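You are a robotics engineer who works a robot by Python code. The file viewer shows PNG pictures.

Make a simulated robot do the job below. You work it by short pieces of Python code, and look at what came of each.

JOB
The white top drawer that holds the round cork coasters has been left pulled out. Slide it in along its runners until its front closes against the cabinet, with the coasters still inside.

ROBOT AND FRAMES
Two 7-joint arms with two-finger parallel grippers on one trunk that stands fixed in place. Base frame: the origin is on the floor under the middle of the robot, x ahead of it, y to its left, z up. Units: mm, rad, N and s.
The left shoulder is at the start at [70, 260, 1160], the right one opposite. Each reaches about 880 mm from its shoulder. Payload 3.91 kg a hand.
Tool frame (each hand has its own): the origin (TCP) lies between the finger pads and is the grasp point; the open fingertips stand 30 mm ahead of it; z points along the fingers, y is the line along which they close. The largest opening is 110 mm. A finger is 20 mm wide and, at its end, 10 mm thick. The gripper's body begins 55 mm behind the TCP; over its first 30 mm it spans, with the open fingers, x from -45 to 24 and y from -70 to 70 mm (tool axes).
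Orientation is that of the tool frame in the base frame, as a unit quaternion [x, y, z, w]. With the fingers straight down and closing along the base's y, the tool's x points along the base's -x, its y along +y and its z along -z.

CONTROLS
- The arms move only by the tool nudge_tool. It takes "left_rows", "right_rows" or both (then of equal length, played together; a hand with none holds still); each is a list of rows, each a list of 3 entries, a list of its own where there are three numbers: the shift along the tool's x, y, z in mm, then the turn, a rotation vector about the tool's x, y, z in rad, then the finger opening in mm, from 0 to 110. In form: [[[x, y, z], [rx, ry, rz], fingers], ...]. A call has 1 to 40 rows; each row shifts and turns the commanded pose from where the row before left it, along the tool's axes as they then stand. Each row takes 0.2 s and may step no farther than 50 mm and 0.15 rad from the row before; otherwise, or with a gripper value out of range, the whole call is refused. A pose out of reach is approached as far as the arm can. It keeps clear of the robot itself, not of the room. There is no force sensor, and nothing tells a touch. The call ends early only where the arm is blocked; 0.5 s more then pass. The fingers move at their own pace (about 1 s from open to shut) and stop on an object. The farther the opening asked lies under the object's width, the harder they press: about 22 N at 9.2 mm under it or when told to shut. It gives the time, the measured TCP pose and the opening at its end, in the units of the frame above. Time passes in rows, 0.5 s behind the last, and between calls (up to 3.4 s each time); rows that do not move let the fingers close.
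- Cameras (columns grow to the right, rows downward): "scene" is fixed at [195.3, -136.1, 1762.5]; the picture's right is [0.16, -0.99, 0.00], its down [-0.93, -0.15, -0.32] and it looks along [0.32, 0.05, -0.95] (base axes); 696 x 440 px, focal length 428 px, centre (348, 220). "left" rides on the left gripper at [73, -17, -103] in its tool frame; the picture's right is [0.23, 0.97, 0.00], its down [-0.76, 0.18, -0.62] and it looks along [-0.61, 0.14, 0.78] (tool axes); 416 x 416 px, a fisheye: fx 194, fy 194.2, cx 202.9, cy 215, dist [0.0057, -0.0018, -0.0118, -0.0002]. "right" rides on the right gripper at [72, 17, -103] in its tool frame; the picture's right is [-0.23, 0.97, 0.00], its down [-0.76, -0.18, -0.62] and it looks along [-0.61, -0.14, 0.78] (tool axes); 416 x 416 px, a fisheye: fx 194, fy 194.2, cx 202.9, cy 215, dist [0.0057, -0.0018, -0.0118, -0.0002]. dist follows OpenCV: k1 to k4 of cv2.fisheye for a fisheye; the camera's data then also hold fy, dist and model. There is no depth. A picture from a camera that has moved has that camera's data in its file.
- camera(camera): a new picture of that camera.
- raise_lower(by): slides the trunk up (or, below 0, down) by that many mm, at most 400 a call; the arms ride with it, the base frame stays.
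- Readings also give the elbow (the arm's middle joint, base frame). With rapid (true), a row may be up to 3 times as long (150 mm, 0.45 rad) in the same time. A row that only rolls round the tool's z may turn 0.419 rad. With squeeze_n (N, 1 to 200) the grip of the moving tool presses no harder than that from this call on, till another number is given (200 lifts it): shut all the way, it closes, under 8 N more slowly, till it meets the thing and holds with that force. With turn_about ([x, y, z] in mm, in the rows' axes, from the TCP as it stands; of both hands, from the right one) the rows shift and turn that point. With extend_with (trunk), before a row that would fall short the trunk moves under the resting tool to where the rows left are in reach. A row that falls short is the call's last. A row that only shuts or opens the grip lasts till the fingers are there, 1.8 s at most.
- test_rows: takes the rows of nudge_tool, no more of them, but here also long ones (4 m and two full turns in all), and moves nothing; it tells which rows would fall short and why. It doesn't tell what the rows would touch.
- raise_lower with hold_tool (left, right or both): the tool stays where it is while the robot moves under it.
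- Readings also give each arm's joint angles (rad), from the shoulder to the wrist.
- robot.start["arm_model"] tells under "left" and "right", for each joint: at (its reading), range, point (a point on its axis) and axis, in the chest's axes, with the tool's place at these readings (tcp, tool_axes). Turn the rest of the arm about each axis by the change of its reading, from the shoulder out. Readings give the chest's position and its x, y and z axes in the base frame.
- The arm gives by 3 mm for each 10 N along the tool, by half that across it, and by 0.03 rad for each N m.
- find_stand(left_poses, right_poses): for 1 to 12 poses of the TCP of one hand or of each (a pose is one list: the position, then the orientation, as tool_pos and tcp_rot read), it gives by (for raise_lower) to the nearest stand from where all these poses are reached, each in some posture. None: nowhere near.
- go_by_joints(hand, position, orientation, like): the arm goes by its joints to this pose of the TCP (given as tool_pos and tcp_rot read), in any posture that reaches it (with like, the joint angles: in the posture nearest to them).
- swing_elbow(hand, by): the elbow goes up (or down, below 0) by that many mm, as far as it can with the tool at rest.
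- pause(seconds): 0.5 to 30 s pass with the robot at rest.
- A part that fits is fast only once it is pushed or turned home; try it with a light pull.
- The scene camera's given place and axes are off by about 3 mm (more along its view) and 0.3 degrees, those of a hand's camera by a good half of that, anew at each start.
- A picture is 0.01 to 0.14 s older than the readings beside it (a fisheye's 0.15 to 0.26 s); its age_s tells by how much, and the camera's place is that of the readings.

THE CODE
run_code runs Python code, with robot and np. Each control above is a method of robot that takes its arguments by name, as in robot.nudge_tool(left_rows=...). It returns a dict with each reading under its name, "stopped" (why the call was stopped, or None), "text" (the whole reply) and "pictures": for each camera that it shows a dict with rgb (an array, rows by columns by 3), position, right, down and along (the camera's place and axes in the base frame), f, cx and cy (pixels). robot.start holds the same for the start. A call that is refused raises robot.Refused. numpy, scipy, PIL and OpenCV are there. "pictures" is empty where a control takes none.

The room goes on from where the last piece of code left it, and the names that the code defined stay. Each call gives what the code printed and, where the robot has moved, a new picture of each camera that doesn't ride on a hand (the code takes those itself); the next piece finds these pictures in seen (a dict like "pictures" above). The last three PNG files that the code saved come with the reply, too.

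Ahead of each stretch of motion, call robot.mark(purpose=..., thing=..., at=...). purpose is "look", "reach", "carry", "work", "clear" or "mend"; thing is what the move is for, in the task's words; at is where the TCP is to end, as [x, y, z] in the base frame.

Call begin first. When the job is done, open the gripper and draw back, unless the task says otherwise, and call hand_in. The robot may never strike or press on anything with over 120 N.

Request:
begin()

```text
The code runs in /workdir/runs/start0.
t: 0.0
left_tool_pos: [627.4, 164.0, 1180.7]
left_tcp_rot: [0.0, 1.0, -0.001, 0.0]
left_finger_gap: 110.0
left_joint angles: [2.271, -0.101, -2.56, 0.81, -1.438, 1.192, 2.178]
left_elbow: [374.0, 207.6, 1380.1]
right_tool_pos: [548.4, -315.1, 1033.5]
right_tcp_rot: [0.0, 1.0, -0.001, -0.001]
right_finger_gap: 109.9
right_joint angles: [2.077, 0.63, -1.972, 1.63, -1.459, 0.398, 2.51]
right_elbow: [356.8, -462.1, 1307.0]
trunk travel left (down, up): [-670.0, 270.0]
chest position: [-0.1, -0.2, 1160.3]
chest axes: [[1.0, -0.0002, -0.0002], [0.0002, 1.0, 0.0001], [0.0002, -0.0001, 1.0]]
at 0 s; pictures: scene
```

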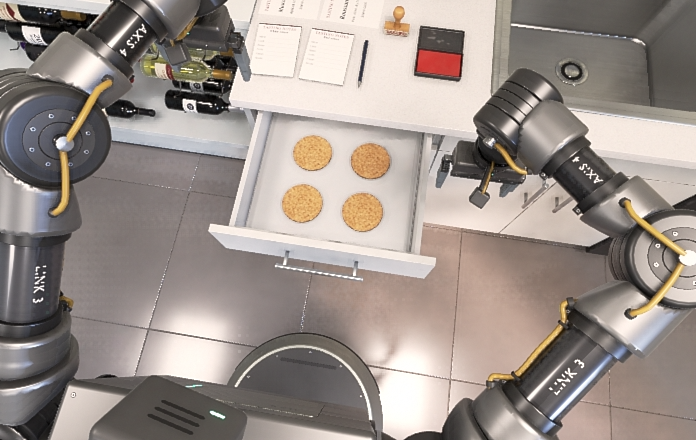

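```python
from PIL import Image
import json
print(robot.start.keys())
P={}
for c in ['scene','left','right']:
    r=robot.camera(camera=c)
    p=r['pictures'][c]; P[c]=p
    print(c,{k:v for k,v in p.items() if k!='rgb'})
    im=Image.fromarray(p['rgb']); im=im.resize((im.width*2,im.height*2),Image.LANCZOS); im.save(f'{c}0.png')
print(robot.start['arm_model'])
```

```text
dict_keys(['stopped', 'text', 't', 'left_tool_pos', 'left_tcp_rot', 'left_finger_gap', 'left_joint angles', 'left_elbow', 'right_tool_pos', 'right_tcp_rot', 'right_finger_gap', 'right_joint angles', 'right_elbow', 'trunk travel left (down, up)', 'chest position', 'chest axes', 'pictures', 'arm_model'])
scene {'position': array([ 195.3, -136.1, 1762.5]), 'right': array([ 0.1608, -0.987 ,  0.    ]), 'down': array([-0.9345, -0.1522, -0.3219]), 'along': array([ 0.3177,  0.0518, -0.9468]), 'f': 428.5, 'cx': 348.0, 'cy': 220.0, 'age_s': 0.051}
left {'position': array([ 554.9,  149.2, 1284. ]), 'right': array([-2.267e-01,  9.739e-01,  1.000e-04]), 'down': array([0.7614, 0.1772, 0.6235]), 'along': array([ 0.6073,  0.1414, -0.7818]), 'f': 194.0, 'cx': 202.9, 'cy': 215.0, 'fy': 194.2, 'dist': array([ 0.0057, -0.0018, -0.0118, -0.0002]), 'model': 'fisheye', 'age_s': 0.184}
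right {'position': array([ 476.4, -297.7, 1135.5]), 'right': array([ 2.296e-01,  9.733e-01, -3.000e-04]), 'down': array([ 0.7616, -0.1795,  0.6228]), 'along': array([ 0.606 , -0.1431, -0.7824]), 'f': 194.0, 'cx': 202.9, 'cy': 215.0, 'fy': 194.2, 'dist': array([ 0.0057, -0.0018, -0.0118, -0.0002]), 'model': 'fisheye', 'age_s': 0.208}
{'left': {'at': [2.26998, -0.10053, -2.56005, 0.81018, -1.4385, 1.19206, 2.178], 'range': [[-1.15192, 2.96706], [-0.40143, 2.56563], [-2.56563, 2.56563], [0.03491, 2.51327], [-1.46608, 1.46608], [-2.00713, 2.00713], [-3.00197, 3.00197]], 'point': [[69.8, 187.9, 0.1], [69.8, 260.3, 0.1], [156.2, 248.9, 72.8], [373.2, 205.4, 221.5], [584.9, 106.9, 239.4], [626.0, 166.1, 210.7], [626.1, 166.0, 155.7]], 'axis': [[0.0, -1.0, 0.0001], [-0.6438, 0.0001, 0.7652], [-0.7613, 0.1002, -0.6406], [0.4178, 0.8314, -0.3665], [-0.2098, -0.3042, -0.9292], [-0.8212, 0.5706, -0.0014], [-0.0013, 0.0007, 1.0]], 'slides': [False, False, False, False, False, False, False], 'tcp': [626.3, 165.9, 20.7], 'tool_axes': [[-1.0, 0.0001, -0.0013], [0.0001, 1.0, -0.0007], [0.0013, -0.0007, -1.0]]}, 'right': {'at': [2.07764, 0.63006, -1.97309, 1.62979, -1.45997, 0.39741, 2.51048], 'range': [[-1.15192, 2.96706], [-0.40143, 2.56563], [-2.56563, 2.56563], [0.03491, 2.51327], [-1.46608, 1.46608], [-2.00713, 2.00713], [-3.00197, 3.00197]], 'point': [[69.8, -187.6, 0.1], [69.8, -260.0, 0.1], [149.9, -326.9, 44.7], [357.6, -459.9, 146.2], [524.9, -296.5, 134.5], [549.1, -314.2, 63.0], [549.1, -314.2, 8.0]], 'axis': [[0.0, -1.0, 0.0001], [0.4856, -0.0001, -0.8742], [0.7063, -0.5892, 0.3924], [-0.2452, 0.3165, 0.9164], [0.7442, -0.5443, 0.3871], [0.5903, 0.8072, 0.0], [0.0, -0.0001, -1.0]], 'slides': [False, False, False, False, False, False, False], 'tcp': [549.1, -314.2, -127.0], 'tool_axes':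 [[-1.0, 0.0003, 0.0], [0.0003, 1.0, -0.0001], [0.0, -0.0001, -1.0]]}}
at 0 s; pictures: scene0.png, left0.png, right0.png
```

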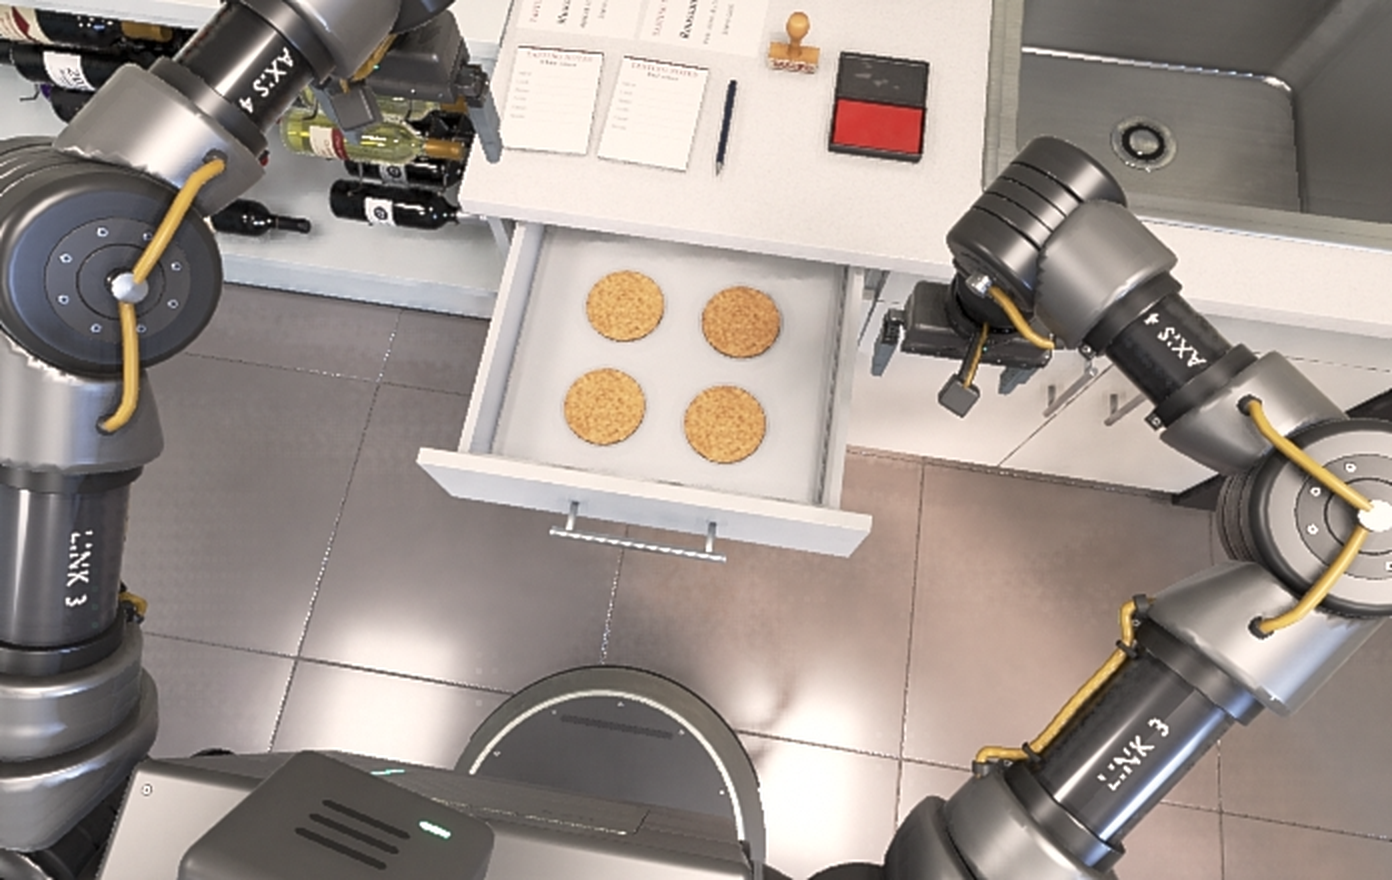

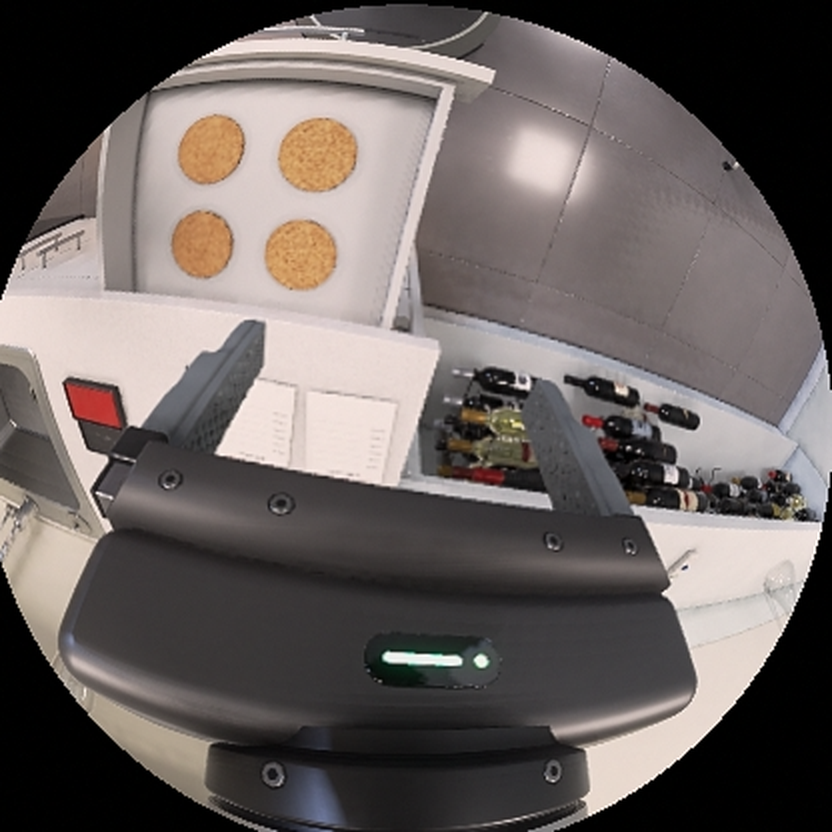

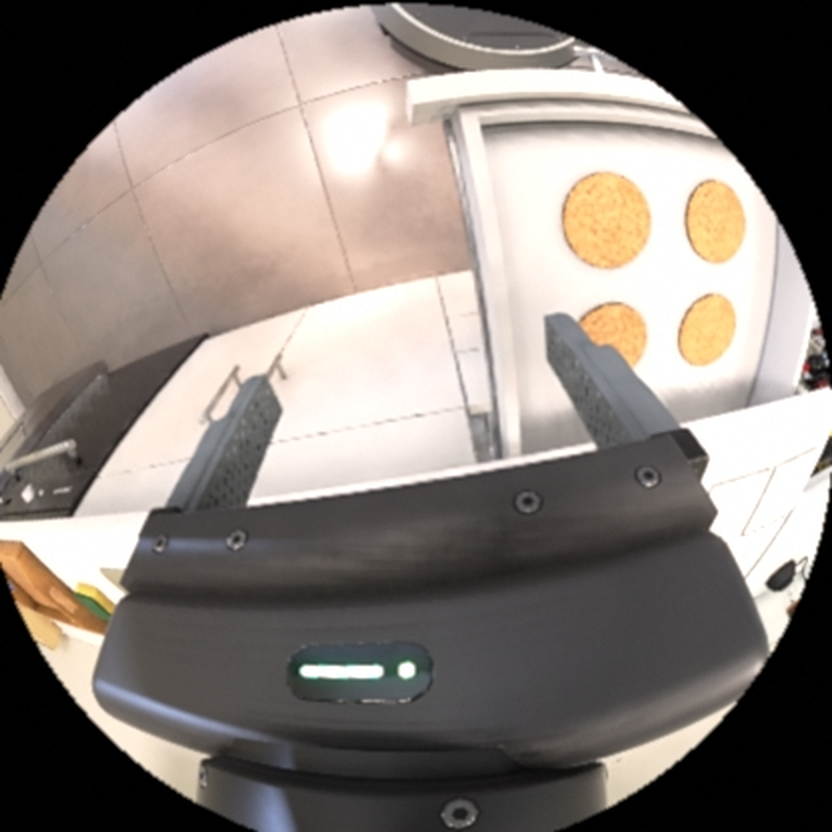

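```python
import cv2
from PIL import ImageDraw
def crop(p,box,s,name,grid=10):
    im=Image.fromarray(p['rgb']).crop(box); im=im.resize((im.width*s,im.height*s),Image.BICUBIC)
    d=ImageDraw.Draw(im)
    for u in range((box[0]//grid+1)*grid,box[2],grid):
        x=(u-box[0]+.5)*s; d.line([x,0,x,6],fill=(255,0,0)); 
        if u%(2*grid)==0: d.text((x-8,8),str(u),fill=(255,0,0))
    for v in range((box[1]//grid+1)*grid,box[3],grid):
        y=(v-box[1]+.5)*s; d.line([0,y,6,y],fill=(255,0,0)); 
        if v%(2*grid)==0: d.text((8,y-5),str(v),fill=(255,0,0))
    im.save(name)
def ray(p,u,v):
    if p.get('model')=='fisheye':
        K=np.array([[p['f'],0,p['cx']],[0,p['fy'],p['cy']],[0,0,1.]])
        a=np.array([(u-p['cx'])/p['f'],(v-p['cy'])/p['fy']]); td=np.linalg.norm(a); k=p['dist']; th=td
        for _ in range(30):
            f=th*(1+k[0]*th**2+k[1]*th**4+k[2]*th**6+k[3]*th**8)-td
            df=1+3*k[0]*th**2+5*k[1]*th**4+7*k[2]*th**6+9*k[3]*th**8
            th-=f/df
        x,y=a/max(td,1e-9)*np.sin(th); z=np.cos(th)
    else:
        x,y,z=(u-p['cx'])/p['f'],(v-p['cy'])/p['f'],1
    d=x*np.array(p['right'])+y*np.array(p['down'])+z*np.array(p['along'])
    return np.array(p['position'],float),d/np.linalg.norm(d)
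def proj(p,X):
    d=np.array(X,float)-p['position']; x,y,z=d@p['right'],d@p['down'],d@p['along']
    if p.get('model')=='fisheye':
        r=np.hypot(x,y); th=np.arctan2(r,z); k=p['dist']; td=th*(1+k[0]*th**2+k[1]*th**4+k[2]*th**6+k[3]*th**8)
        return np.array([p['cx']+p['f']*td*x/r,p['cy']+p['fy']*td*y/r])
    return np.array([p['cx']+p['f']*x/z,p['cy']+p['f']*y/z])
def tri(obs):
    A=np.zeros((3,3));b=np.zeros(3);R=[ray(*o) for o in obs]
    for o,d in R:
        M=np.eye(3)-np.outer(d,d);A+=M;b+=M@o
    X=np.linalg.solve(A,b)
    return X.round(1),[round(float(np.linalg.norm(np.cross(X-o,d))),1) for o,d in R]
def onp(p,u,v,ax,val):
    o,d=ray(p,u,v); return (o+d*(val-o[ax])/d[ax]).round(1)
crop(P['scene'],(195,85,455,295),5,'a.png')
crop(P['left'],(30,0,270,190),5,'b.png')
crop(P['right'],(180,10,416,250),5,'c.png')
```

```text
at 0 s; pictures: a.png, b.png, c.png
```

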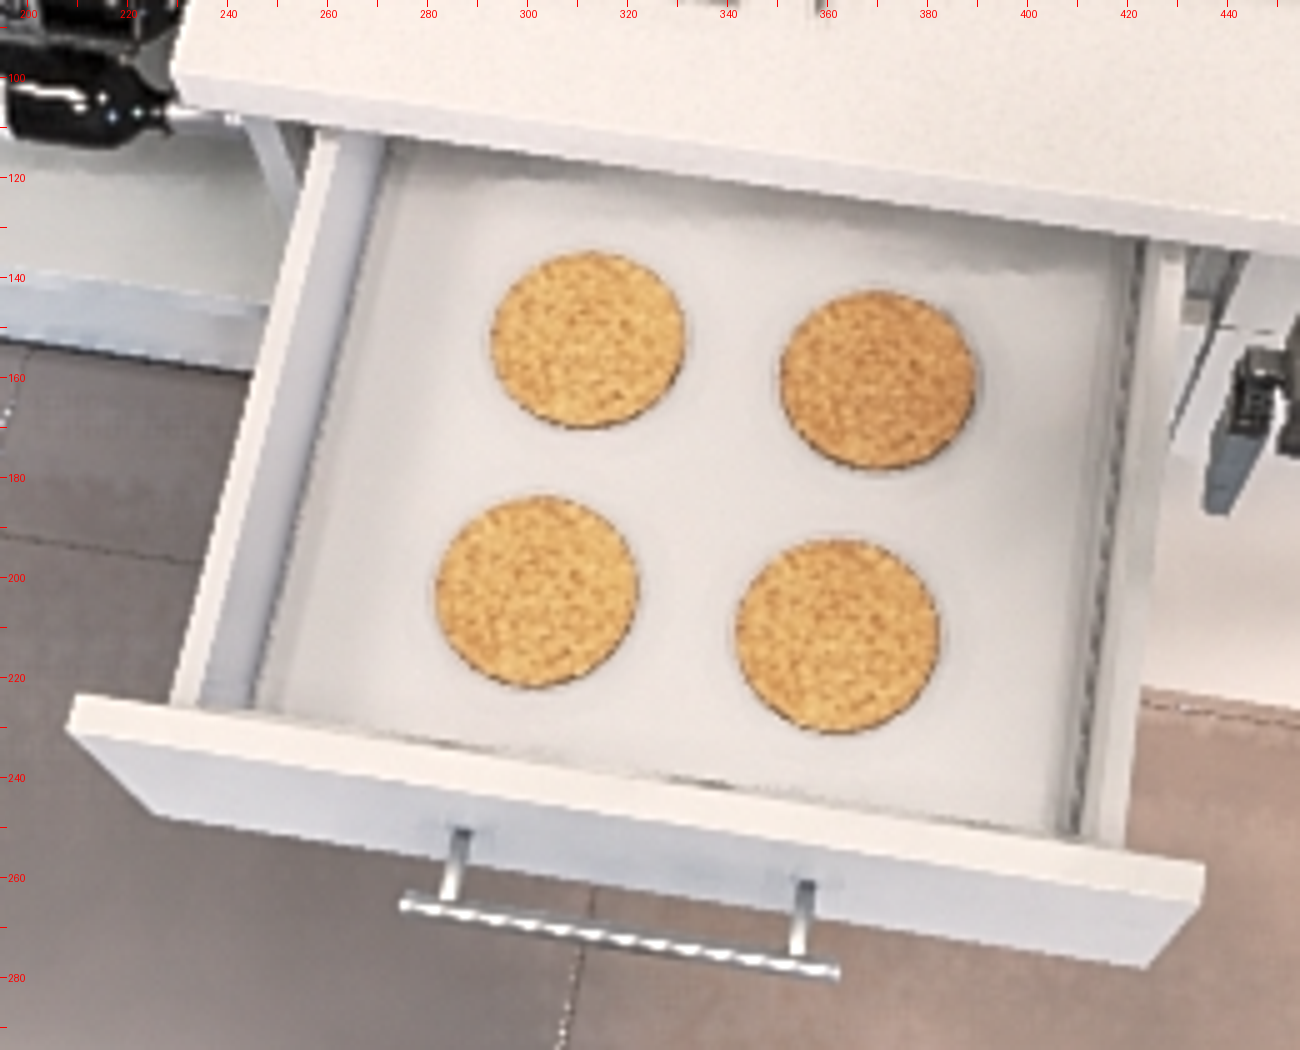

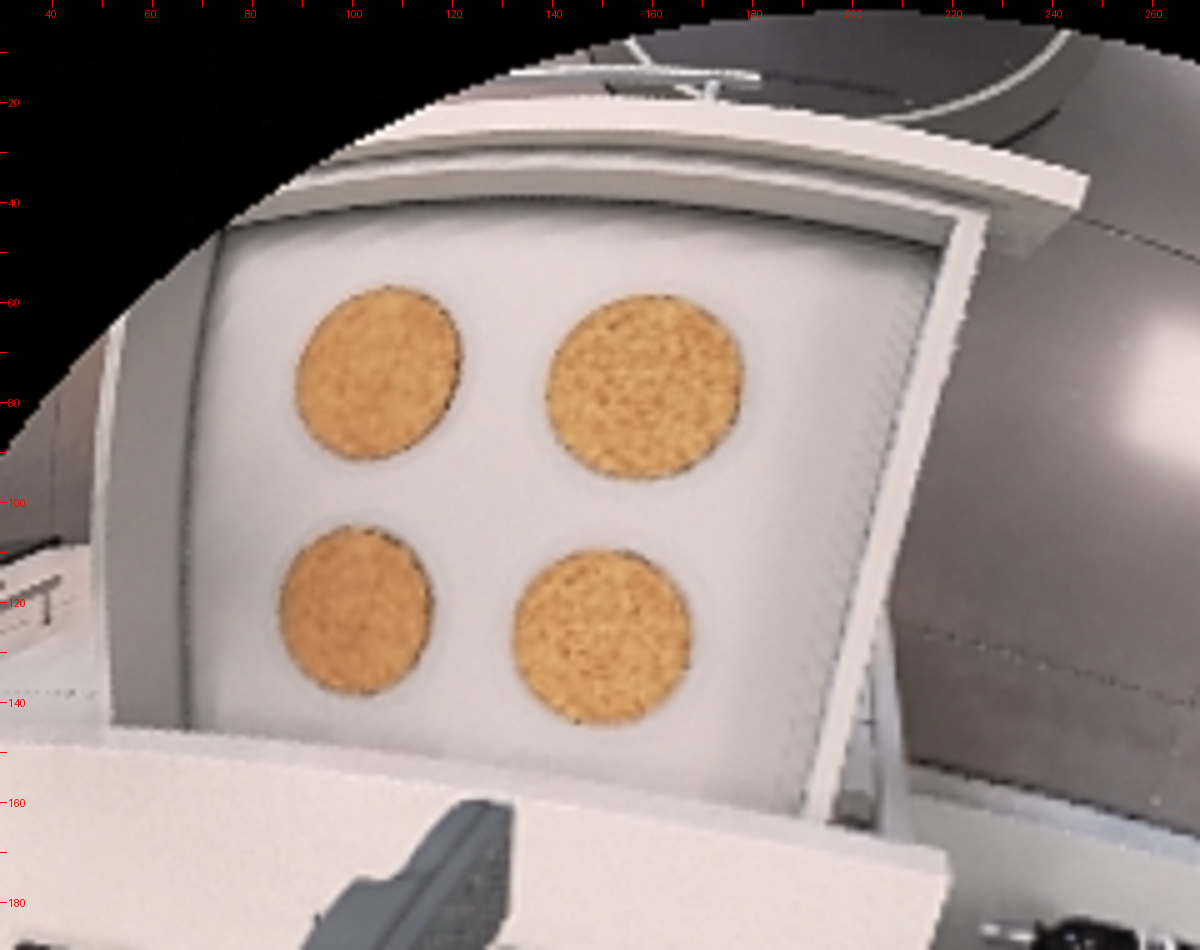

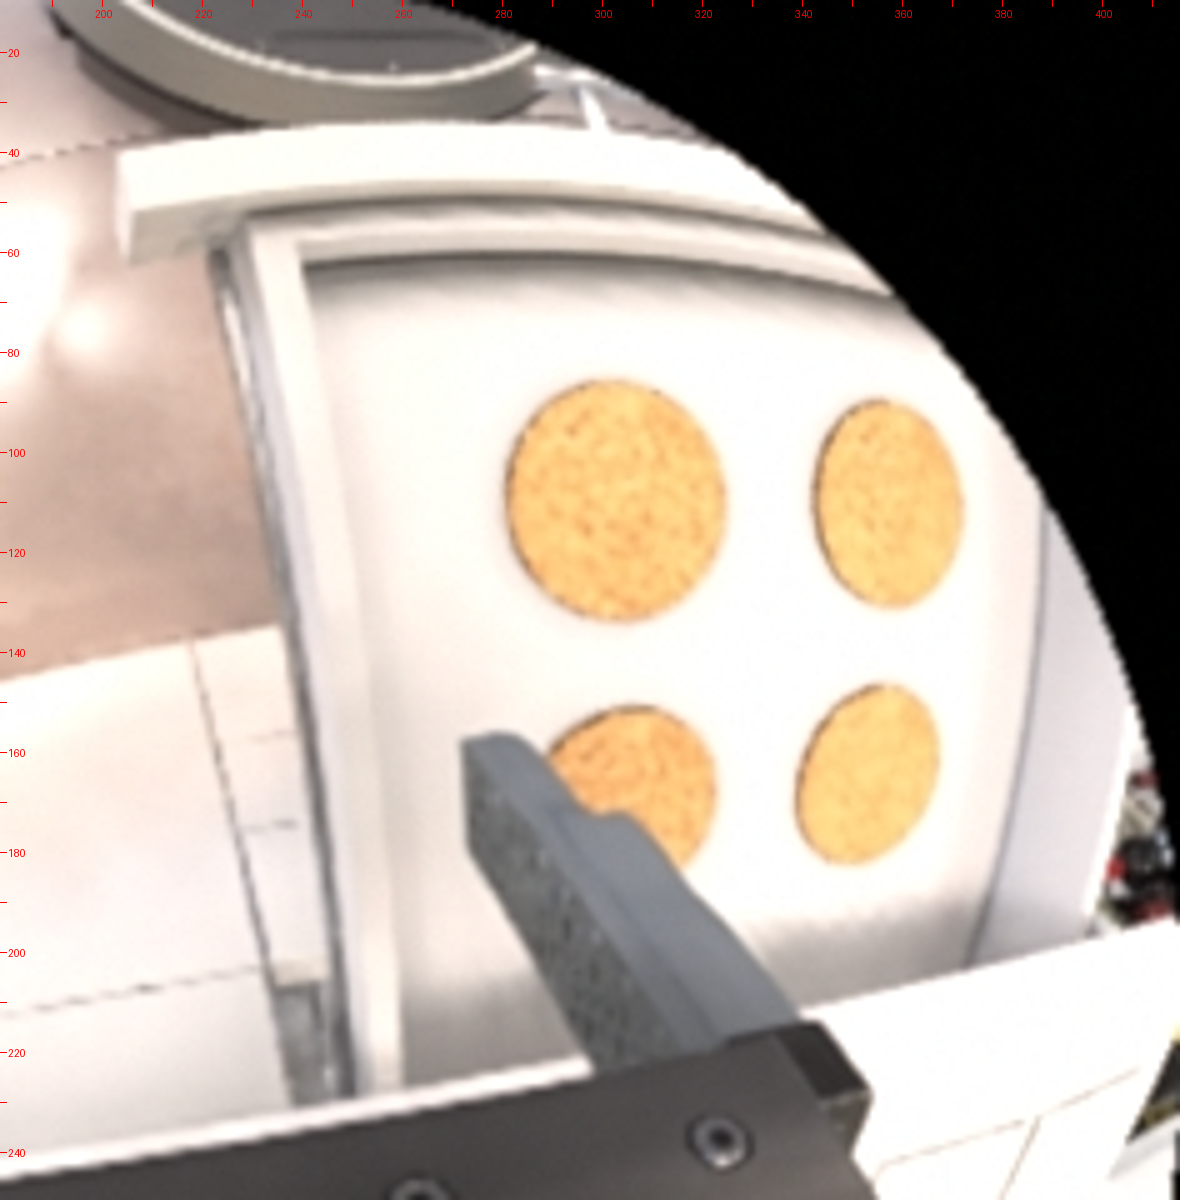

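```python
S,L,R=P['scene'],P['left'],P['right']
def s(x,y): return (S,195+x/5-.5,85+y/5-.5)
def l(x,y): return (L,30+x/5-.5,0+y/5-.5)
def r_(x,y): return (R,180+x/5-.5,10+y/5-.5)
print('coaster near-left',tri([s(537,591),l(645,386),r_(888,503)]))
print('coaster near-right',tri([s(838,636),l(379,373),r_(616,500)]))
print('coaster far-left',tri([s(588,340),l(602,637),r_(868,774)]))
print('coaster far-right',tri([s(878,380),l(356,610)]))
print('front top left outer',tri([s(68,729),l(1089,177)]))
print('front top left inner',tri([s(77,695),l(1081,207)]))
print('front top right outer',tri([s(1202,903),r_(118,153)]))
print('front top right inner',tri([s(1204,866),r_(132,211)]))
print('handle left end',tri([s(400,904),l(760,77)]))
print('handle left post',tri([s(450,911),l(712,74)]))
print('handle right end',tri([s(839,973),r_(535,72)]))
print('handle right post',tri([s(796,966),r_(586,80)]))
print('counter corner top',tri([s(171,71),l(950,876)]))
print('counter corner bottom',tri([s(183,106),l(945,851)]))
```

```text
coaster near-left (array([553.6,  37.2, 767.7]), [2.3, 1.4, 2.9])
coaster near-right (array([ 553.8, -113.2,  766.7]), [2.6, 1.3, 3.8])
coaster far-left (array([693.3,  37.3, 768.3]), [3.3, 1.7, 3.0])
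coaster far-right (array([ 693.2, -111.5,  774. ]), [1.4, 1.4])
front top left outer (array([422.2, 207.9, 872.1]), [1.5, 1.5])
front top left inner (array([437.8, 208. , 872.8]), [1.4, 1.4])
front top right outer (array([ 419.9, -283.5,  887.3]), [0.7, 0.7])
front top right inner (array([ 436. , -283.5,  885.5]), [1.2, 1.2])
handle left end (array([382.7,  62.1, 806.9]), [1.8, 1.8])
handle left post (array([383.2,  39.5, 806. ]), [1.4, 1.4])
handle right end (array([ 380.8, -138.6,  813.1]), [0.6, 0.6])
handle right post (array([ 381.3, -118.9,  811.5]), [0.4, 0.4])
counter corner top (array([719.1, 222.9, 930.3]), [1.2, 1.2])
counter corner bottom (array([719.8, 223.9, 902.9]), [2.4, 2.4])
at 0 s; pictures: none, as the robot has not moved
```

```python
crop(S,(410,120,500,240),10,'a.png',5)
crop(R,(190,125,280,245),10,'b.png',5)
crop(L,(170,105,240,185),12,'c.png',5)
```

```text
at 0 s; pictures: a.png, b.png, c.png
```

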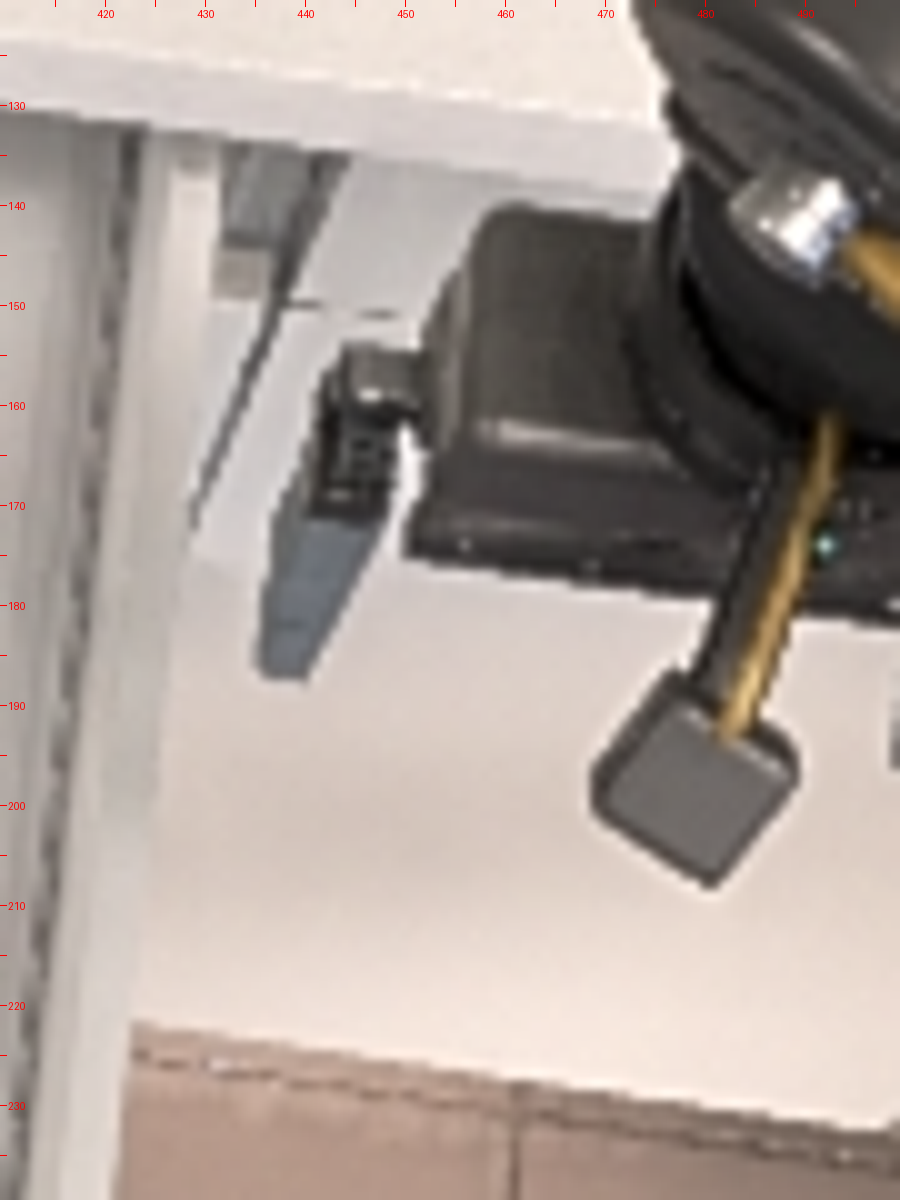

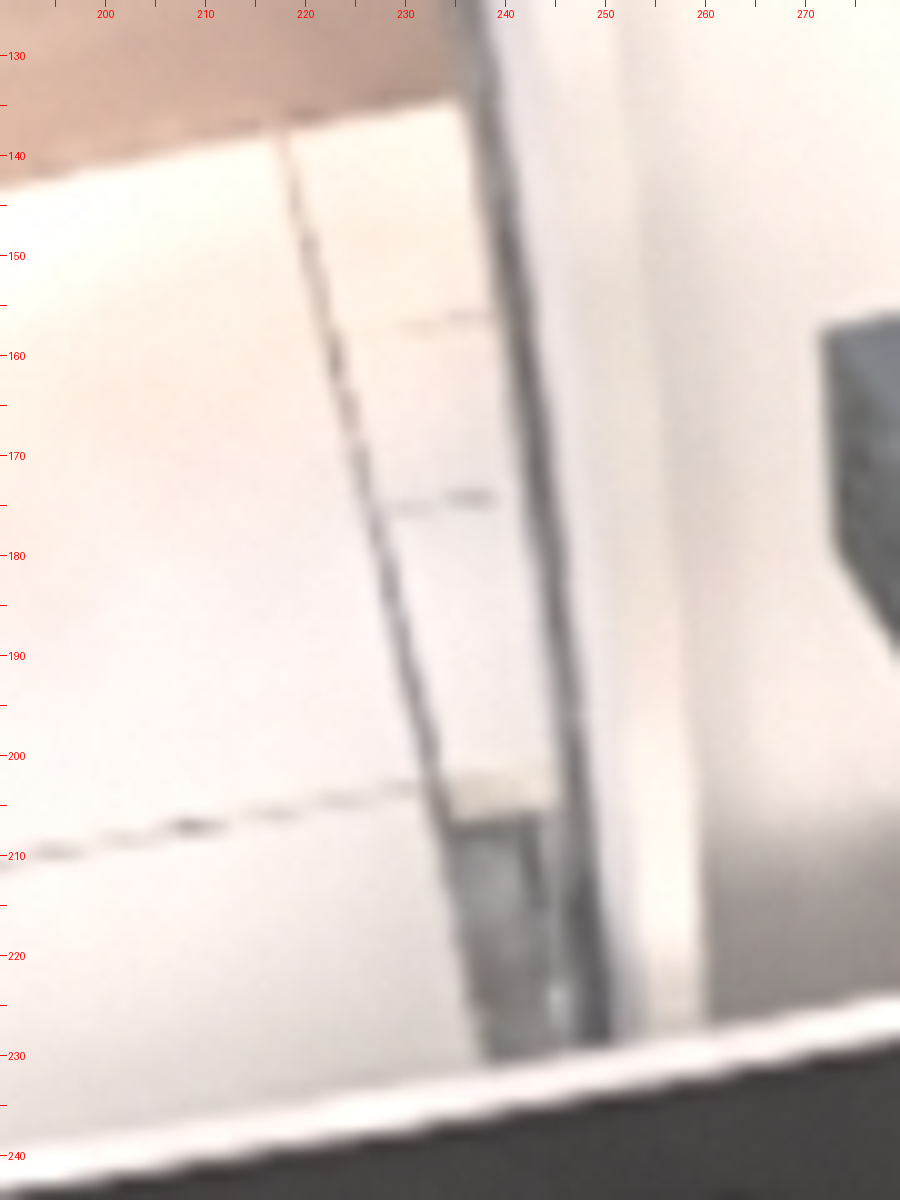

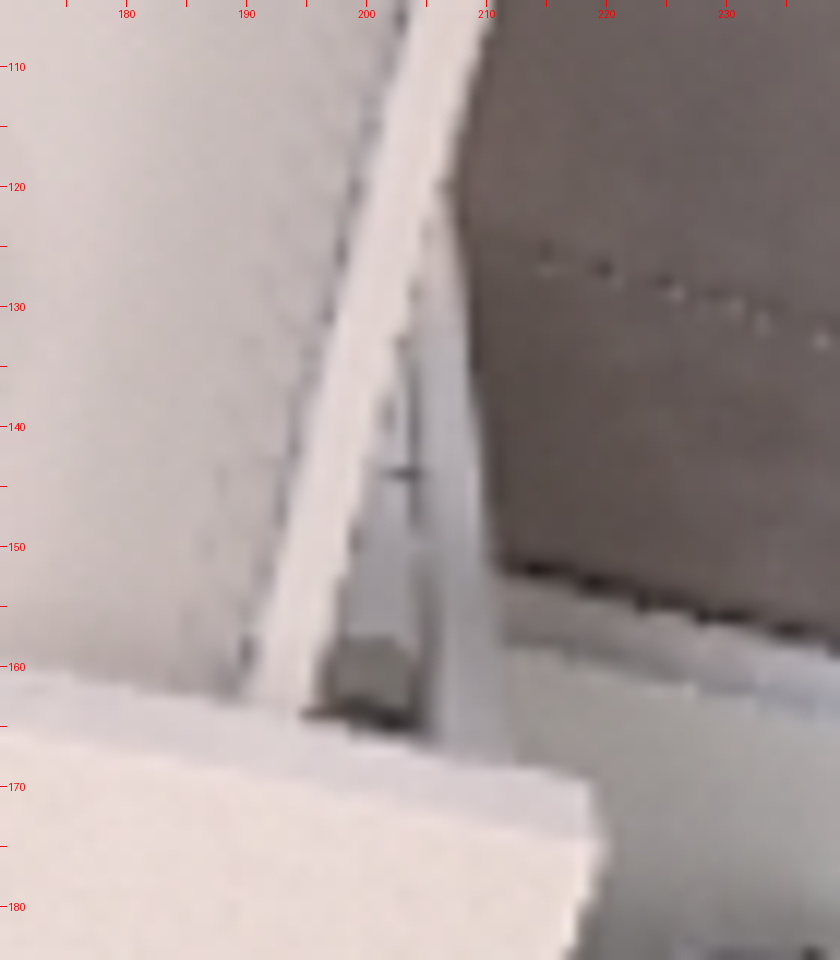

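```python
from scipy.optimize import least_squares
from scipy.spatial.transform import Rotation as Rot
cams={'S':S,'L':L,'R':R}
def nm(o): 
    k=[k for k,v in cams.items() if v is o[0]][0]; return (k,o[1],o[2])
# centroids of coasters
def cent(p,u,v):
    a=p['rgb'].astype(float); m=((a[...,0]-a[...,2])>55).astype(np.uint8)
    m=cv2.morphologyEx(m,cv2.MORPH_CLOSE,np.ones((3,3)))
    n,lab=cv2.connectedComponents(m); vv,uu=np.nonzero(lab==lab[int(v),int(u)])
    pts=np.array([onp(p,a_,b_,2,770) for a_,b_ in zip(uu,vv)])
    (cx,cy),rad=cv2.minEnclosingCircle(pts[:,:2].astype(np.float32))
    q=proj(p,[cx,cy,770]); print(round(cx,1),round(cy,1),round(rad,1),end=' | '); return (p,q[0],q[1])
obs={
'c1':[cent(*o) for o in [s(537,591),l(645,386),r_(888,503)]],
'c2':[cent(*o) for o in [s(838,636),l(379,373),r_(616,500)]],
'c3':[cent(*o) for o in [s(588,340),l(602,637),r_(868,774)]],
'c4':[cent(*o) for o in [s(878,380),l(356,610)]],
'FLo':[s(68,729),l(1089,177)],'FLi':[s(77,695),l(1081,207)],
'FRo':[s(1202,903),r_(118,153)],'FRi':[s(1204,866),r_(132,211)],
'HL':[s(400,904),l(760,77)],'HR':[s(839,973),r_(535,72)],
'HLp':[s(450,911),l(712,74)],'HRp':[s(796,966),r_(586,80)],
'Ct':[s(171,71),l(950,876)],'Cb':[s(183,106),l(945,851)],
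'D2o':[(S,436.5,149.5),(R,233.2,202.5)],'D2i':[(S,438,144.5),(R,234.3,206.8)],
'FRb':[s(1145,968),],
}
obs.pop('FRb')
print()
names=list(obs); X0=np.array([tri(obs[n])[0] for n in names])
def adj(p,d):
    q=dict(p); Rm=Rot.from_rotvec(d[3:]).as_matrix()
    q['position']=p['position']+d[:3]
    for k in ['right','down','along']: q[k]=Rm@p[k]
    return q
def res(x):
    out=[];C={}
    for i,(k,p) in enumerate(cams.items()):
        d=x[i*6:i*6+6]; C[k]=adj(p,d); sp,sr=(3,.005) if k=='S' else (2,.005)
        out+=list(d[:3]/sp)+list(d[3:]/sr)
    X=dict(zip(names,x[18:].reshape(-1,3)))
    for n in names:
        for o in obs[n]:
            k,u,v=nm(o); out+=list((proj(C[k],X[n])-[u,v])/.6)
    for a,b in [('c1','c2'),('c1','c3'),('c1','c4'),('FLo','FRo'),('FLo','FLi'),('FRo','FRi'),('HL','HR'),('HL','HLp'),('HR','HRp'),('D2o','D2i')]:
        out.append((X[a][2]-X[b][2])/.5)
    return np.array(out)
sol=least_squares(res,np.r_[np.zeros(18),X0.ravel()])
print(sol.cost,sol.x[:18].reshape(3,6).round(4))
for n,a,b in zip(names,X0,sol.x[18:].reshape(-1,3)): print(n,a,b.round(1))
Sa,La,Ra=[adj(p,sol.x[i*6:i*6+6]) for i,p in enumerate(cams.values())]
z2=sol.x[18:].reshape(-1,3)[names.index('D2o')][2]
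print('D2 left',onp(La,204.3,157.9,2,z2),onp(La,204.5,163.8,2,z2))
print('front bottom',onp(Sa,*s(1145,968)[1:],0,421),onp(Sa,*s(157,815)[1:],0,421))
```

```text
555.3 38.9 50.5 | 555.6 35.5 50.5 | 551.7 38.5 51.7 | 555.9 -112.2 50.6 | 554.9 -114.5 50.4 | 550.6 -112.6 51.4 | 696.0 39.5 50.8 | 694.7 35.0 50.6 | 691.3 37.0 51.7 | 697.1 -111.1 50.7 | 694.6 -114.5 50.2 | 
4.927856652217734 [[ 9.8800e-02 -2.4570e-01 -1.2676e+00  1.3000e-03  2.8000e-03 -6.1000e-03]
 [-1.0779e+00  8.3030e-01  6.2060e-01  2.2000e-03  2.4000e-03  5.0000e-04]
 [ 1.0339e+00 -7.2110e-01 -5.7200e-02 -2.1000e-03 -3.0000e-03  2.0000e-03]]
c1 [553.7  37.2 772.3] [553.3  37.4 769.1]
c2 [ 553.4 -112.9  772.1] [ 552.7 -113.4  769. ]
c3 [693.3  37.1 771.8] [693.2  37.  769.1]
c4 [ 693.1 -111.1  777. ] [ 693.2 -113.   769.1]
FLo [422.2 207.9 872.1] [420.8 207.8 874.3]
FLi [437.8 208.  872.8] [436.3 208.  874.3]
FRo [ 419.9 -283.5  887.3] [ 418.9 -284.9  874.4]
FRi [ 436.  -283.5  885.5] [ 435.6 -285.1  874.4]
HL [382.7  62.1 806.9] [380.6  62.7 805.8]
HR [ 380.8 -138.6  813.1] [ 380.1 -137.8  805.8]
HLp [383.2  39.5 806. ] [381.   40.1 805.8]
HRp [ 381.3 -118.9  811.5] [ 380.7 -118.3  805.8]
Ct [719.1 222.9 930.3] [726.2 227.2 914.3]
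Cb [719.8 223.9 902.9] [726.  227.8 887.7]
D2o [ 798.3 -287.   691.3] [ 778.3 -286.9  720.4]
D2i [ 807.6 -287.2  701.3] [ 793.5 -287.7  720.4]
D2 left [770.4 206.6 720.4] [789.8 211.8 720.4]
front bottom [ 421.  -285.7  724.4] [421.  209.  727.6]
at 0 s; pictures: none, as the robot has not moved
```

```python
from scipy.spatial.transform import Slerp
def ori(th,yaw=0):
    t=np.radians(th); z=np.array([np.sin(t),0,-np.cos(t)]); y=np.array([0,1.,0]); x=np.cross(y,z)
    return Rot.from_euler('z',yaw,degrees=True)*Rot.from_matrix(np.c_[x,y,z])
def torows(p0,R0,poses):
    rows=[];p=np.array(p0,float);Rc=R0
    for q,Rq,g in poses:
        rows.append([[float(v) for v in Rc.inv().apply(q-p)],[float(v) for v in (Rc.inv()*Rq).as_rotvec()],float(g)])
        p=np.array(q,float);Rc=Rq
    return rows
p0=np.array(robot.start['right_tool_pos']);R0=Rot.from_quat(robot.start['right_tcp_rot'])
def bez(c,t):
    c=[np.array(a,float) for a in c]
    while len(c)>1: c=[a*(1-t)+b*t for a,b in zip(c[:-1],c[1:])]
    return c[0]
def approach(th,yaw,tip,n=16):
    R1=ori(th,yaw); sl=Slerp([0,1],Rot.concatenate([R0,R1])); t0=p0+R0.apply([0,0,30]); out=[]
    for i in range(1,n+1):
        u=i/n; t=0.5*u+0.5*(3*u*u-2*u**3)
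        T=bez([t0,[440,-200,990],[385,tip[1]-10,950],tip],t); Rq=sl(t)
        out.append((T-Rq.apply([0,0,30]),Rq,0))
    return out
for th in [60,70,75,85]:
  for yaw in [0,15]:
    a=approach(th,yaw,[402,-38,838]); e=a[-1]
    b=[(e[0]+[46*i,0,0],e[1],0) for i in range(1,9)]
    r=robot.test_rows(right_rows=torows(p0,R0,a+b))
    print(th,yaw,r['text'])
```

```text
60 0 right hand would fall short: row 4, 5, 6, 7, 8, 9, 10, 11, 12, 13, 14, 15, 16 (row 4: joint 5, 7 at its end (1 is at the shoulder); short by 8.0 mm and 0.017 rad; another posture of the arm reaches the last pose; with extend_with the robot looks for a place from which the rows are in reach)
60 15 right hand would fall short: row 5, 6, 7, 8, 9, 10, 11, 12, 13, 14, 15, 16 (row 5: joint 7 at its end (1 is at the shoulder); short by 30.0 mm and 0.07 rad; another posture of the arm reaches the last pose; with extend_with the robot looks for a place from which the rows are in reach)
70 0 right hand would fall short: row 4, 5, 6, 7, 8, 9, 10, 11, 12, 13, 14, 15, 16 (row 4: joint 5, 7 at its end (1 is at the shoulder); short by 12.0 mm and 0.035 rad; another posture of the arm reaches the last pose; with extend_with the robot looks for a place from which the rows are in reach)
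70 15 right hand would fall short: row 5, 6, 7, 8, 9, 10, 11, 12, 13, 14, 15, 16 (row 5: joint 5, 7 at its end (1 is at the shoulder); short by 34.0 mm and 0.087 rad; another posture of the arm reaches the last pose; with extend_with the robot looks for a place from which the rows are in reach)
75 0 right hand would fall short: row 4, 5, 6, 7, 8, 9, 10, 11, 12, 13, 14, 15, 16 (row 4: joint 7 at its end (1 is at the shoulder); short by 16.0 mm and 0.035 rad; another posture of the arm reaches the last pose; with extend_with the robot looks for a place from which the rows are in reach)
75 15 right hand would fall short: row 4, 5, 6, 7, 8, 9, 10, 11, 12, 13, 14, 15, 16 (row 4: joint 7 at its end (1 is at the shoulder); short by 5.0 mm and 0.017 rad; another posture of the arm reaches the last pose; with extend_with the robot looks for a place from which the rows are in reach)
85 0 right hand would fall short: row 4, 5, 6, 7, 8, 9, 10, 11, 12, 13, 14, 15, 16 (row 4: joint 5, 7 at its end (1 is at the shoulder); short by 19.0 mm and 0.052 rad; another posture of the arm reaches the last pose; with extend_with the robot looks for a place from which the rows are in reach)
85 15 right hand would fall short: row 4, 5, 6, 7, 8, 9, 10, 11, 12, 13, 14, 15, 16 (row 4: joint 5, 7 at its end (1 is at the shoulder); short by 8.0 mm and 0.017 rad; another posture of the arm reaches the last pose; with extend_with the robot looks for a place from which the rows are in reach)
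at 0 s; pictures: scene
```

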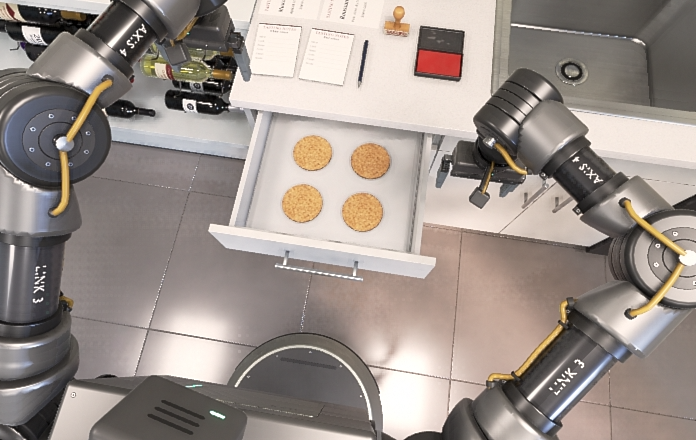

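```python
AM=robot.start['arm_model']; CH=np.array([0,0,1160.3])
def rod(a,t):
    K=np.array([[0,-a[2],a[1]],[a[2],0,-a[0]],[-a[1],a[0],0]]); return np.eye(3)+np.sin(t)*K+(1-np.cos(t))*K@K
MD={h:dict(at=np.array(m['at']),rng=np.array(m['range']),pt=np.array(m['point']),ax=np.array(m['axis'])/np.linalg.norm(m['axis'],axis=1)[:,None],tcp=np.array(m['tcp']),R=Rot.from_matrix(np.array(m['tool_axes']).T).as_matrix()) for h,m in AM.items()}
def fk(h,q,dz=0):
    m=MD[h];Rm=np.eye(3);t=np.zeros(3);pts=[];axs=[]
    for i in range(7):
        pts.append(Rm@m['pt'][i]+t); axs.append(Rm@m['ax'][i])
        Ri=rod(m['ax'][i],q[i]-m['at'][i]); t=t+Rm@(m['pt'][i]-Ri@m['pt'][i]); Rm=Rm@Ri
    o=CH+[0,0,dz]
    return Rm@m['tcp']+t+o,Rm@m['R'],np.array(pts)+o,np.array(axs)
def ik(h,p,Rq,q0,dz=0,w=0.3,marg=0.03):
    m=MD[h];Rt=Rq.as_matrix();lo=m['rng'][:,0]+marg;hi=m['rng'][:,1]-marg
    def f(q):
        P_,R_,_,_=fk(h,q,dz); return np.r_[P_-p,300*Rot.from_matrix(R_@Rt.T).as_rotvec(),w*(q-q0)]
    def J(q):
        P_,R_,pts,axs=fk(h,q,dz); return np.vstack([np.cross(axs,P_-pts).T,300*axs.T,w*np.eye(7)])
    s_=least_squares(f,np.clip(q0,lo+1e-4,hi-1e-4),J,bounds=(lo,hi),max_nfev=60)
    return s_.x,np.linalg.norm(s_.fun[:6])
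np.set_printoptions(precision=2,suppress=True,linewidth=160)
print(fk('right',np.zeros(7))[2],fk('right',np.zeros(7))[3],fk('right',np.zeros(7))[:2])
rng=np.random.default_rng(0)
for h in ['right','left']:
  for th in [50,75]:
    for x in [402,772]:
        Rq=ori(th);p=np.array([x,-38,838])-Rq.apply([0,0,30]); print(h,th,x); sols=[]
        for k in range(25):
            q,e=ik(h,p,Rq,rng.uniform(*MD[h]['rng'].T))
            if e<1 and all(np.abs(q-o).max()>.5 for o in sols): sols.append(q); print('   ',q,fk(h,q)[2][3].round())
```

```text
[[  69.8  -187.6  1160.4 ]
 [  69.79 -260.   1160.41]
 [  69.9  -260.05 1046.92]
 [ 100.99 -260.11  782.03]
 [  70.   -260.13  549.94]
 [  70.05 -260.16  472.41]
 [  70.06 -260.18  417.41]] [[ 0. -1.  0.]
 [-1. -0. -0.]
 [ 0. -0. -1.]
 [ 0. -1.  0.]
 [-1. -0. -0.]
 [ 0. -1.  0.]
 [ 0. -0. -1.]] (array([  70.09, -260.2 ,  282.41]), array([[-1., -0.,  0.],
       [-0.,  1., -0.],
       [-0., -0., -1.]]))
right 50 402
right 50 772
    [ 0.9   0.04 -0.88  1.19 -0.12 -1.18  0.99] [ 380. -250.  941.]
    [ 1.33  0.1  -1.56  1.1  -0.75 -0.86  2.17] [ 439. -265. 1071.]
    [ 1.07  0.1  -1.11  1.15 -0.5  -1.1   1.55] [ 409. -271.  990.]
right 75 402
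    [-0.56 -0.34 -0.73  2.22  0.62 -0.25 -0.72] [ -97. -116.  852.]
    [-0.1  -0.04 -1.28  2.2   1.44 -0.3  -0.67] [  43. -217.  784.]
right 75 772
    [ 0.96  0.12 -1.5   1.17  0.6  -0.94  0.99] [ 381. -276.  944.]
    [ 0.6  -0.15 -0.67  1.17  0.61 -0.54  0.12] [ 298. -184.  867.]
    [ 1.17  0.15 -1.83  1.21  0.37 -1.07  1.5 ] [ 415. -286. 1004.]
left 50 402
left 50 772
    [ 1.51 -0.22 -2.03  0.83 -0.78 -0.53  2.61] [ 432.  152. 1124.]
    [ 0.97 -0.14 -0.96  0.98  0.   -1.14  0.97] [385. 183. 964.]
    [ 1.23 -0.09 -1.36  0.89 -0.61 -0.97  1.88] [ 425.  195. 1043.]
    [ 0.87 -0.25 -0.77  0.94  0.4  -1.08  0.43] [360. 145. 944.]
left 75 402
    [-0.41 -0.35 -0.99  2.01  0.94 -0.13 -0.71] [-51. 106. 835.]
left 75 772
    [ 0.9  -0.12 -1.37  0.92  0.66 -0.84  0.82] [365. 186. 934.]
    [ 0.71 -0.27 -0.85  0.91  0.72 -0.52  0.27] [319. 136. 903.]
    [ 1.39 -0.16 -2.16  1.   -0.32 -1.06  2.45] [ 430.  175. 1076.]
    [ 1.2  -0.06 -1.89  1.01  0.18 -1.09  1.73] [ 417.  210. 1017.]
at 0 s; pictures: none, as the robot has not moved
```

```python
print(onp(S,305,333,2,250),onp(S,200,380,2,1250),onp(S,370,440,2,1250))
def ori(th,yaw=0,roll=0):
    t=np.radians(th); z=np.array([np.sin(t),0,-np.cos(t)]); y=np.array([0,1.,0]); x=np.cross(y,z)
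    return Rot.from_euler('z',yaw,degrees=True)*Rot.from_matrix(np.c_[x,y,z])*Rot.from_euler('z',roll,degrees=True)
import time
t0=time.time()
for h in ['right','left']:
  qc=MD[h]['at']; sg=1 if h=='right' else -1
  for dz in [0,150]:
    for th in [20,35,50,65]:
      for yaw in [0,25,45]:
        out=[]
        for roll in [-90,-45,0,45,90]:
            Rq=ori(th,sg*yaw,roll);p=np.array([402,-38,838])-Rq.apply([0,0,30])
            q,e=ik(h,p,Rq,qc,dz,marg=0.08)
            if e<1.5: out.append((np.linalg.norm(q-qc),roll,q,fk(h,q,dz)[2][3].round()))
        out.sort(key=lambda a:a[0])
        if out: print(h,dz,th,yaw,[o[1] for o in out],round(out[0][0],2),out[0][2],out[0][3])
print(time.time()-t0)
```

```text
[276.1  26.2 250. ] [ 153.6   25.2 1250. ] [ 124.4 -171.6 1250. ]
right 0 20 0 [-90] 1.26 [ 1.76 -0.09 -1.95  2.23 -1.38 -0.35  2.33] [ 439. -195. 1218.]
right 0 20 25 [-45, -90] 1.29 [ 1.71  0.05 -1.91  2.29 -1.3  -0.45  2.56] [ 447. -251. 1203.]
right 0 20 45 [0, -45, -90] 1.3 [ 1.67  0.19 -1.87  2.29 -1.19 -0.44  2.82] [ 446. -302. 1188.]
right 0 35 25 [-90, -45, 90, 45] 1.76 [ 1.81 -0.19 -2.2   2.43 -1.29 -0.85  2.21] [ 431. -165. 1230.]
right 0 35 45 [0, -45, -90] 1.66 [ 1.56  0.27 -1.89  2.42 -1.17 -0.84  2.82] [ 442. -331. 1146.]
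right 0 65 25 [0, -45, -90, 90] 2.66 [ 1.1   0.31 -1.91  2.43 -0.88 -1.85  2.5 ] [ 394. -349.  984.]
right 0 65 45 [90, 45, 0, -45, -90] 2.99 [ 0.4   0.68 -1.33  2.42  0.32 -0.91  2.06] [ 200. -476.  876.]
right 150 20 0 [-45, -90, 90, 45] 1.55 [ 1.39 -0.09 -2.15  1.93 -1.27 -0.67  2.85] [ 435. -201. 1227.]
right 150 20 25 [-45, 0, -90, 90] 1.59 [ 1.39  0.06 -2.14  1.99 -1.05 -0.74  2.21] [ 440. -257. 1225.]
right 150 20 45 [0, -45, -90] 1.55 [ 1.33  0.22 -2.04  2.   -0.92 -0.7   2.4 ] [ 431. -314. 1206.]
right 150 35 0 [45, 0, 90] 2.97 [ 0.47  0.29 -1.3   2.02 -0.44 -1.72  2.54] [ 245. -340.  983.]
right 150 35 25 [0, -45, -90, 45, 90] 2.0 [ 1.18  0.17 -2.04  2.07 -1.11 -1.19  2.9 ] [ 414. -297. 1154.]
right 150 35 45 [45, 0, -45, 90, -90] 2.03 [ 1.13  0.44 -2.01  2.09 -0.43 -0.99  2.6 ] [ 384. -395. 1147.]
right 150 50 0 [0, -45, 45, -90] 2.76 [ 0.75  0.23 -1.75  1.97 -0.7  -1.82  2.44] [ 322. -317. 1032.]
right 150 50 25 [-45, -90, 90] 2.3 [ 1.2  -0.02 -2.34  2.04 -1.25 -1.53  2.59] [ 414. -231. 1153.]
right 150 50 45 [90, 45, 0, -45, -90] 2.65 [ 0.72  0.61 -1.84  2.07  0.37 -0.86  2.4 ] [ 278. -454. 1059.]
right 150 65 0 [90] 3.88 [-0.16  0.03 -1.13  1.81  1.2  -0.38  1.37] [  24. -244.  934.]
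right 150 65 25 [-45, -90, 90] 2.65 [ 1.08 -0.02 -2.43  1.93 -1.19 -1.89  2.58] [ 392. -233. 1112.]
right 150 65 45 [90, 45, 0, -45] 2.83 [ 0.46  0.64 -1.7   1.97  0.6  -0.49  2.1 ] [ 209. -461. 1020.]
left 0 20 0 [90] 2.01 [ 1.9  -0.32 -2.05  2.03 -1.16 -0.22  2.31] [ 406.  115. 1259.]
left 0 20 25 [90, 45] 2.17 [ 1.94 -0.24 -2.12  2.11 -0.94 -0.33  1.83] [ 413.  146. 1275.]
left 0 20 45 [45, 0, 90] 2.19 [ 1.89 -0.11 -2.1   2.13 -0.85 -0.35  2.14] [ 429.  192. 1261.]
left 0 35 25 [90, 45, -90, -45] 2.48 [ 1.83 -0.32 -2.12  2.24 -1.24 -0.71  2.14] [ 413.  116. 1235.]
left 0 35 45 [45, 90, 0, -90] 2.61 [ 1.7  -0.02 -2.02  2.27 -1.03 -0.78  2.17] [ 446.  225. 1196.]
left 0 50 25 [-45, 0, -90] 4.03 [ 0.66  0.23 -1.38  2.31 -0.3  -1.74  2.15] [305. 315. 868.]
left 0 50 45 [45, 0, 90] 3.06 [ 1.48  0.1  -1.98  2.34 -1.02 -1.21  1.99] [ 446.  268. 1113.]
left 0 65 25 [0, 45, 90] 3.71 [ 1.16  0.1  -1.99  2.28 -0.55 -1.84  2.31] [412. 271. 997.]
left 0 65 45 [45, 90, -90, -45] 3.35 [ 1.54 -0.17 -2.36  2.32 -1.17 -1.66  2.55] [ 438.  175. 1127.]
left 150 20 0 [90, 45, -45, -90] 2.16 [ 1.46 -0.32 -2.22  1.74 -1.16 -0.51  2.1 ] [ 417.  117. 1253.]
left 150 20 25 [45, 90, 0, -90] 2.27 [ 1.52 -0.25 -2.3   1.84 -0.89 -0.57  2.37] [ 430.  146. 1271.]
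left 150 20 45 [45, 0, 90, -90] 2.33 [ 1.53 -0.15 -2.32  1.87 -0.7  -0.56  1.88] [ 439.  182. 1274.]
left 150 35 0 [0, -45, -90] 3.93 [ 0.49  0.08 -1.31  1.84 -0.56 -1.76  1.86] [255. 261. 979.]
left 150 35 25 [90, 45, 0, -45, -90] 2.72 [ 1.35 -0.2  -2.25  1.91 -1.09 -1.01  1.68] [ 423.  162. 1212.]
left 150 35 45 [0, -45, 45, 90, -90] 2.8 [ 1.35  0.05 -2.26  1.97 -0.49 -0.95  2.31] [ 435.  255. 1208.]
left 150 50 0 [0, 45, -45, 90] 3.72 [ 0.76  0.04 -1.79  1.8  -0.51 -1.82  2.29] [ 326.  247. 1031.]
left 150 50 25 [90, 45, 0, -45] 3.12 [ 1.12 -0.14 -2.18  1.87 -1.39 -1.45  1.79] [ 396.  182. 1133.]
left 150 50 45 [-45, 0, -90, 45, 90] 3.47 [ 1.02  0.29 -2.25  1.97  0.54 -1.03  1.92] [ 374.  344. 1099.]
left 150 65 25 [45, 90, -90] 3.37 [ 1.13 -0.19 -2.45  1.83 -0.87 -1.74  2.34] [ 392.  168. 1132.]
left 150 65 45 [-45, 0, -90] 3.68 [ 0.68  0.39 -2.04  1.87  0.87 -0.66  1.38] [ 285.  378. 1020.]
18.519122838974
at 0 s; pictures: none, as the robot has not moved
```

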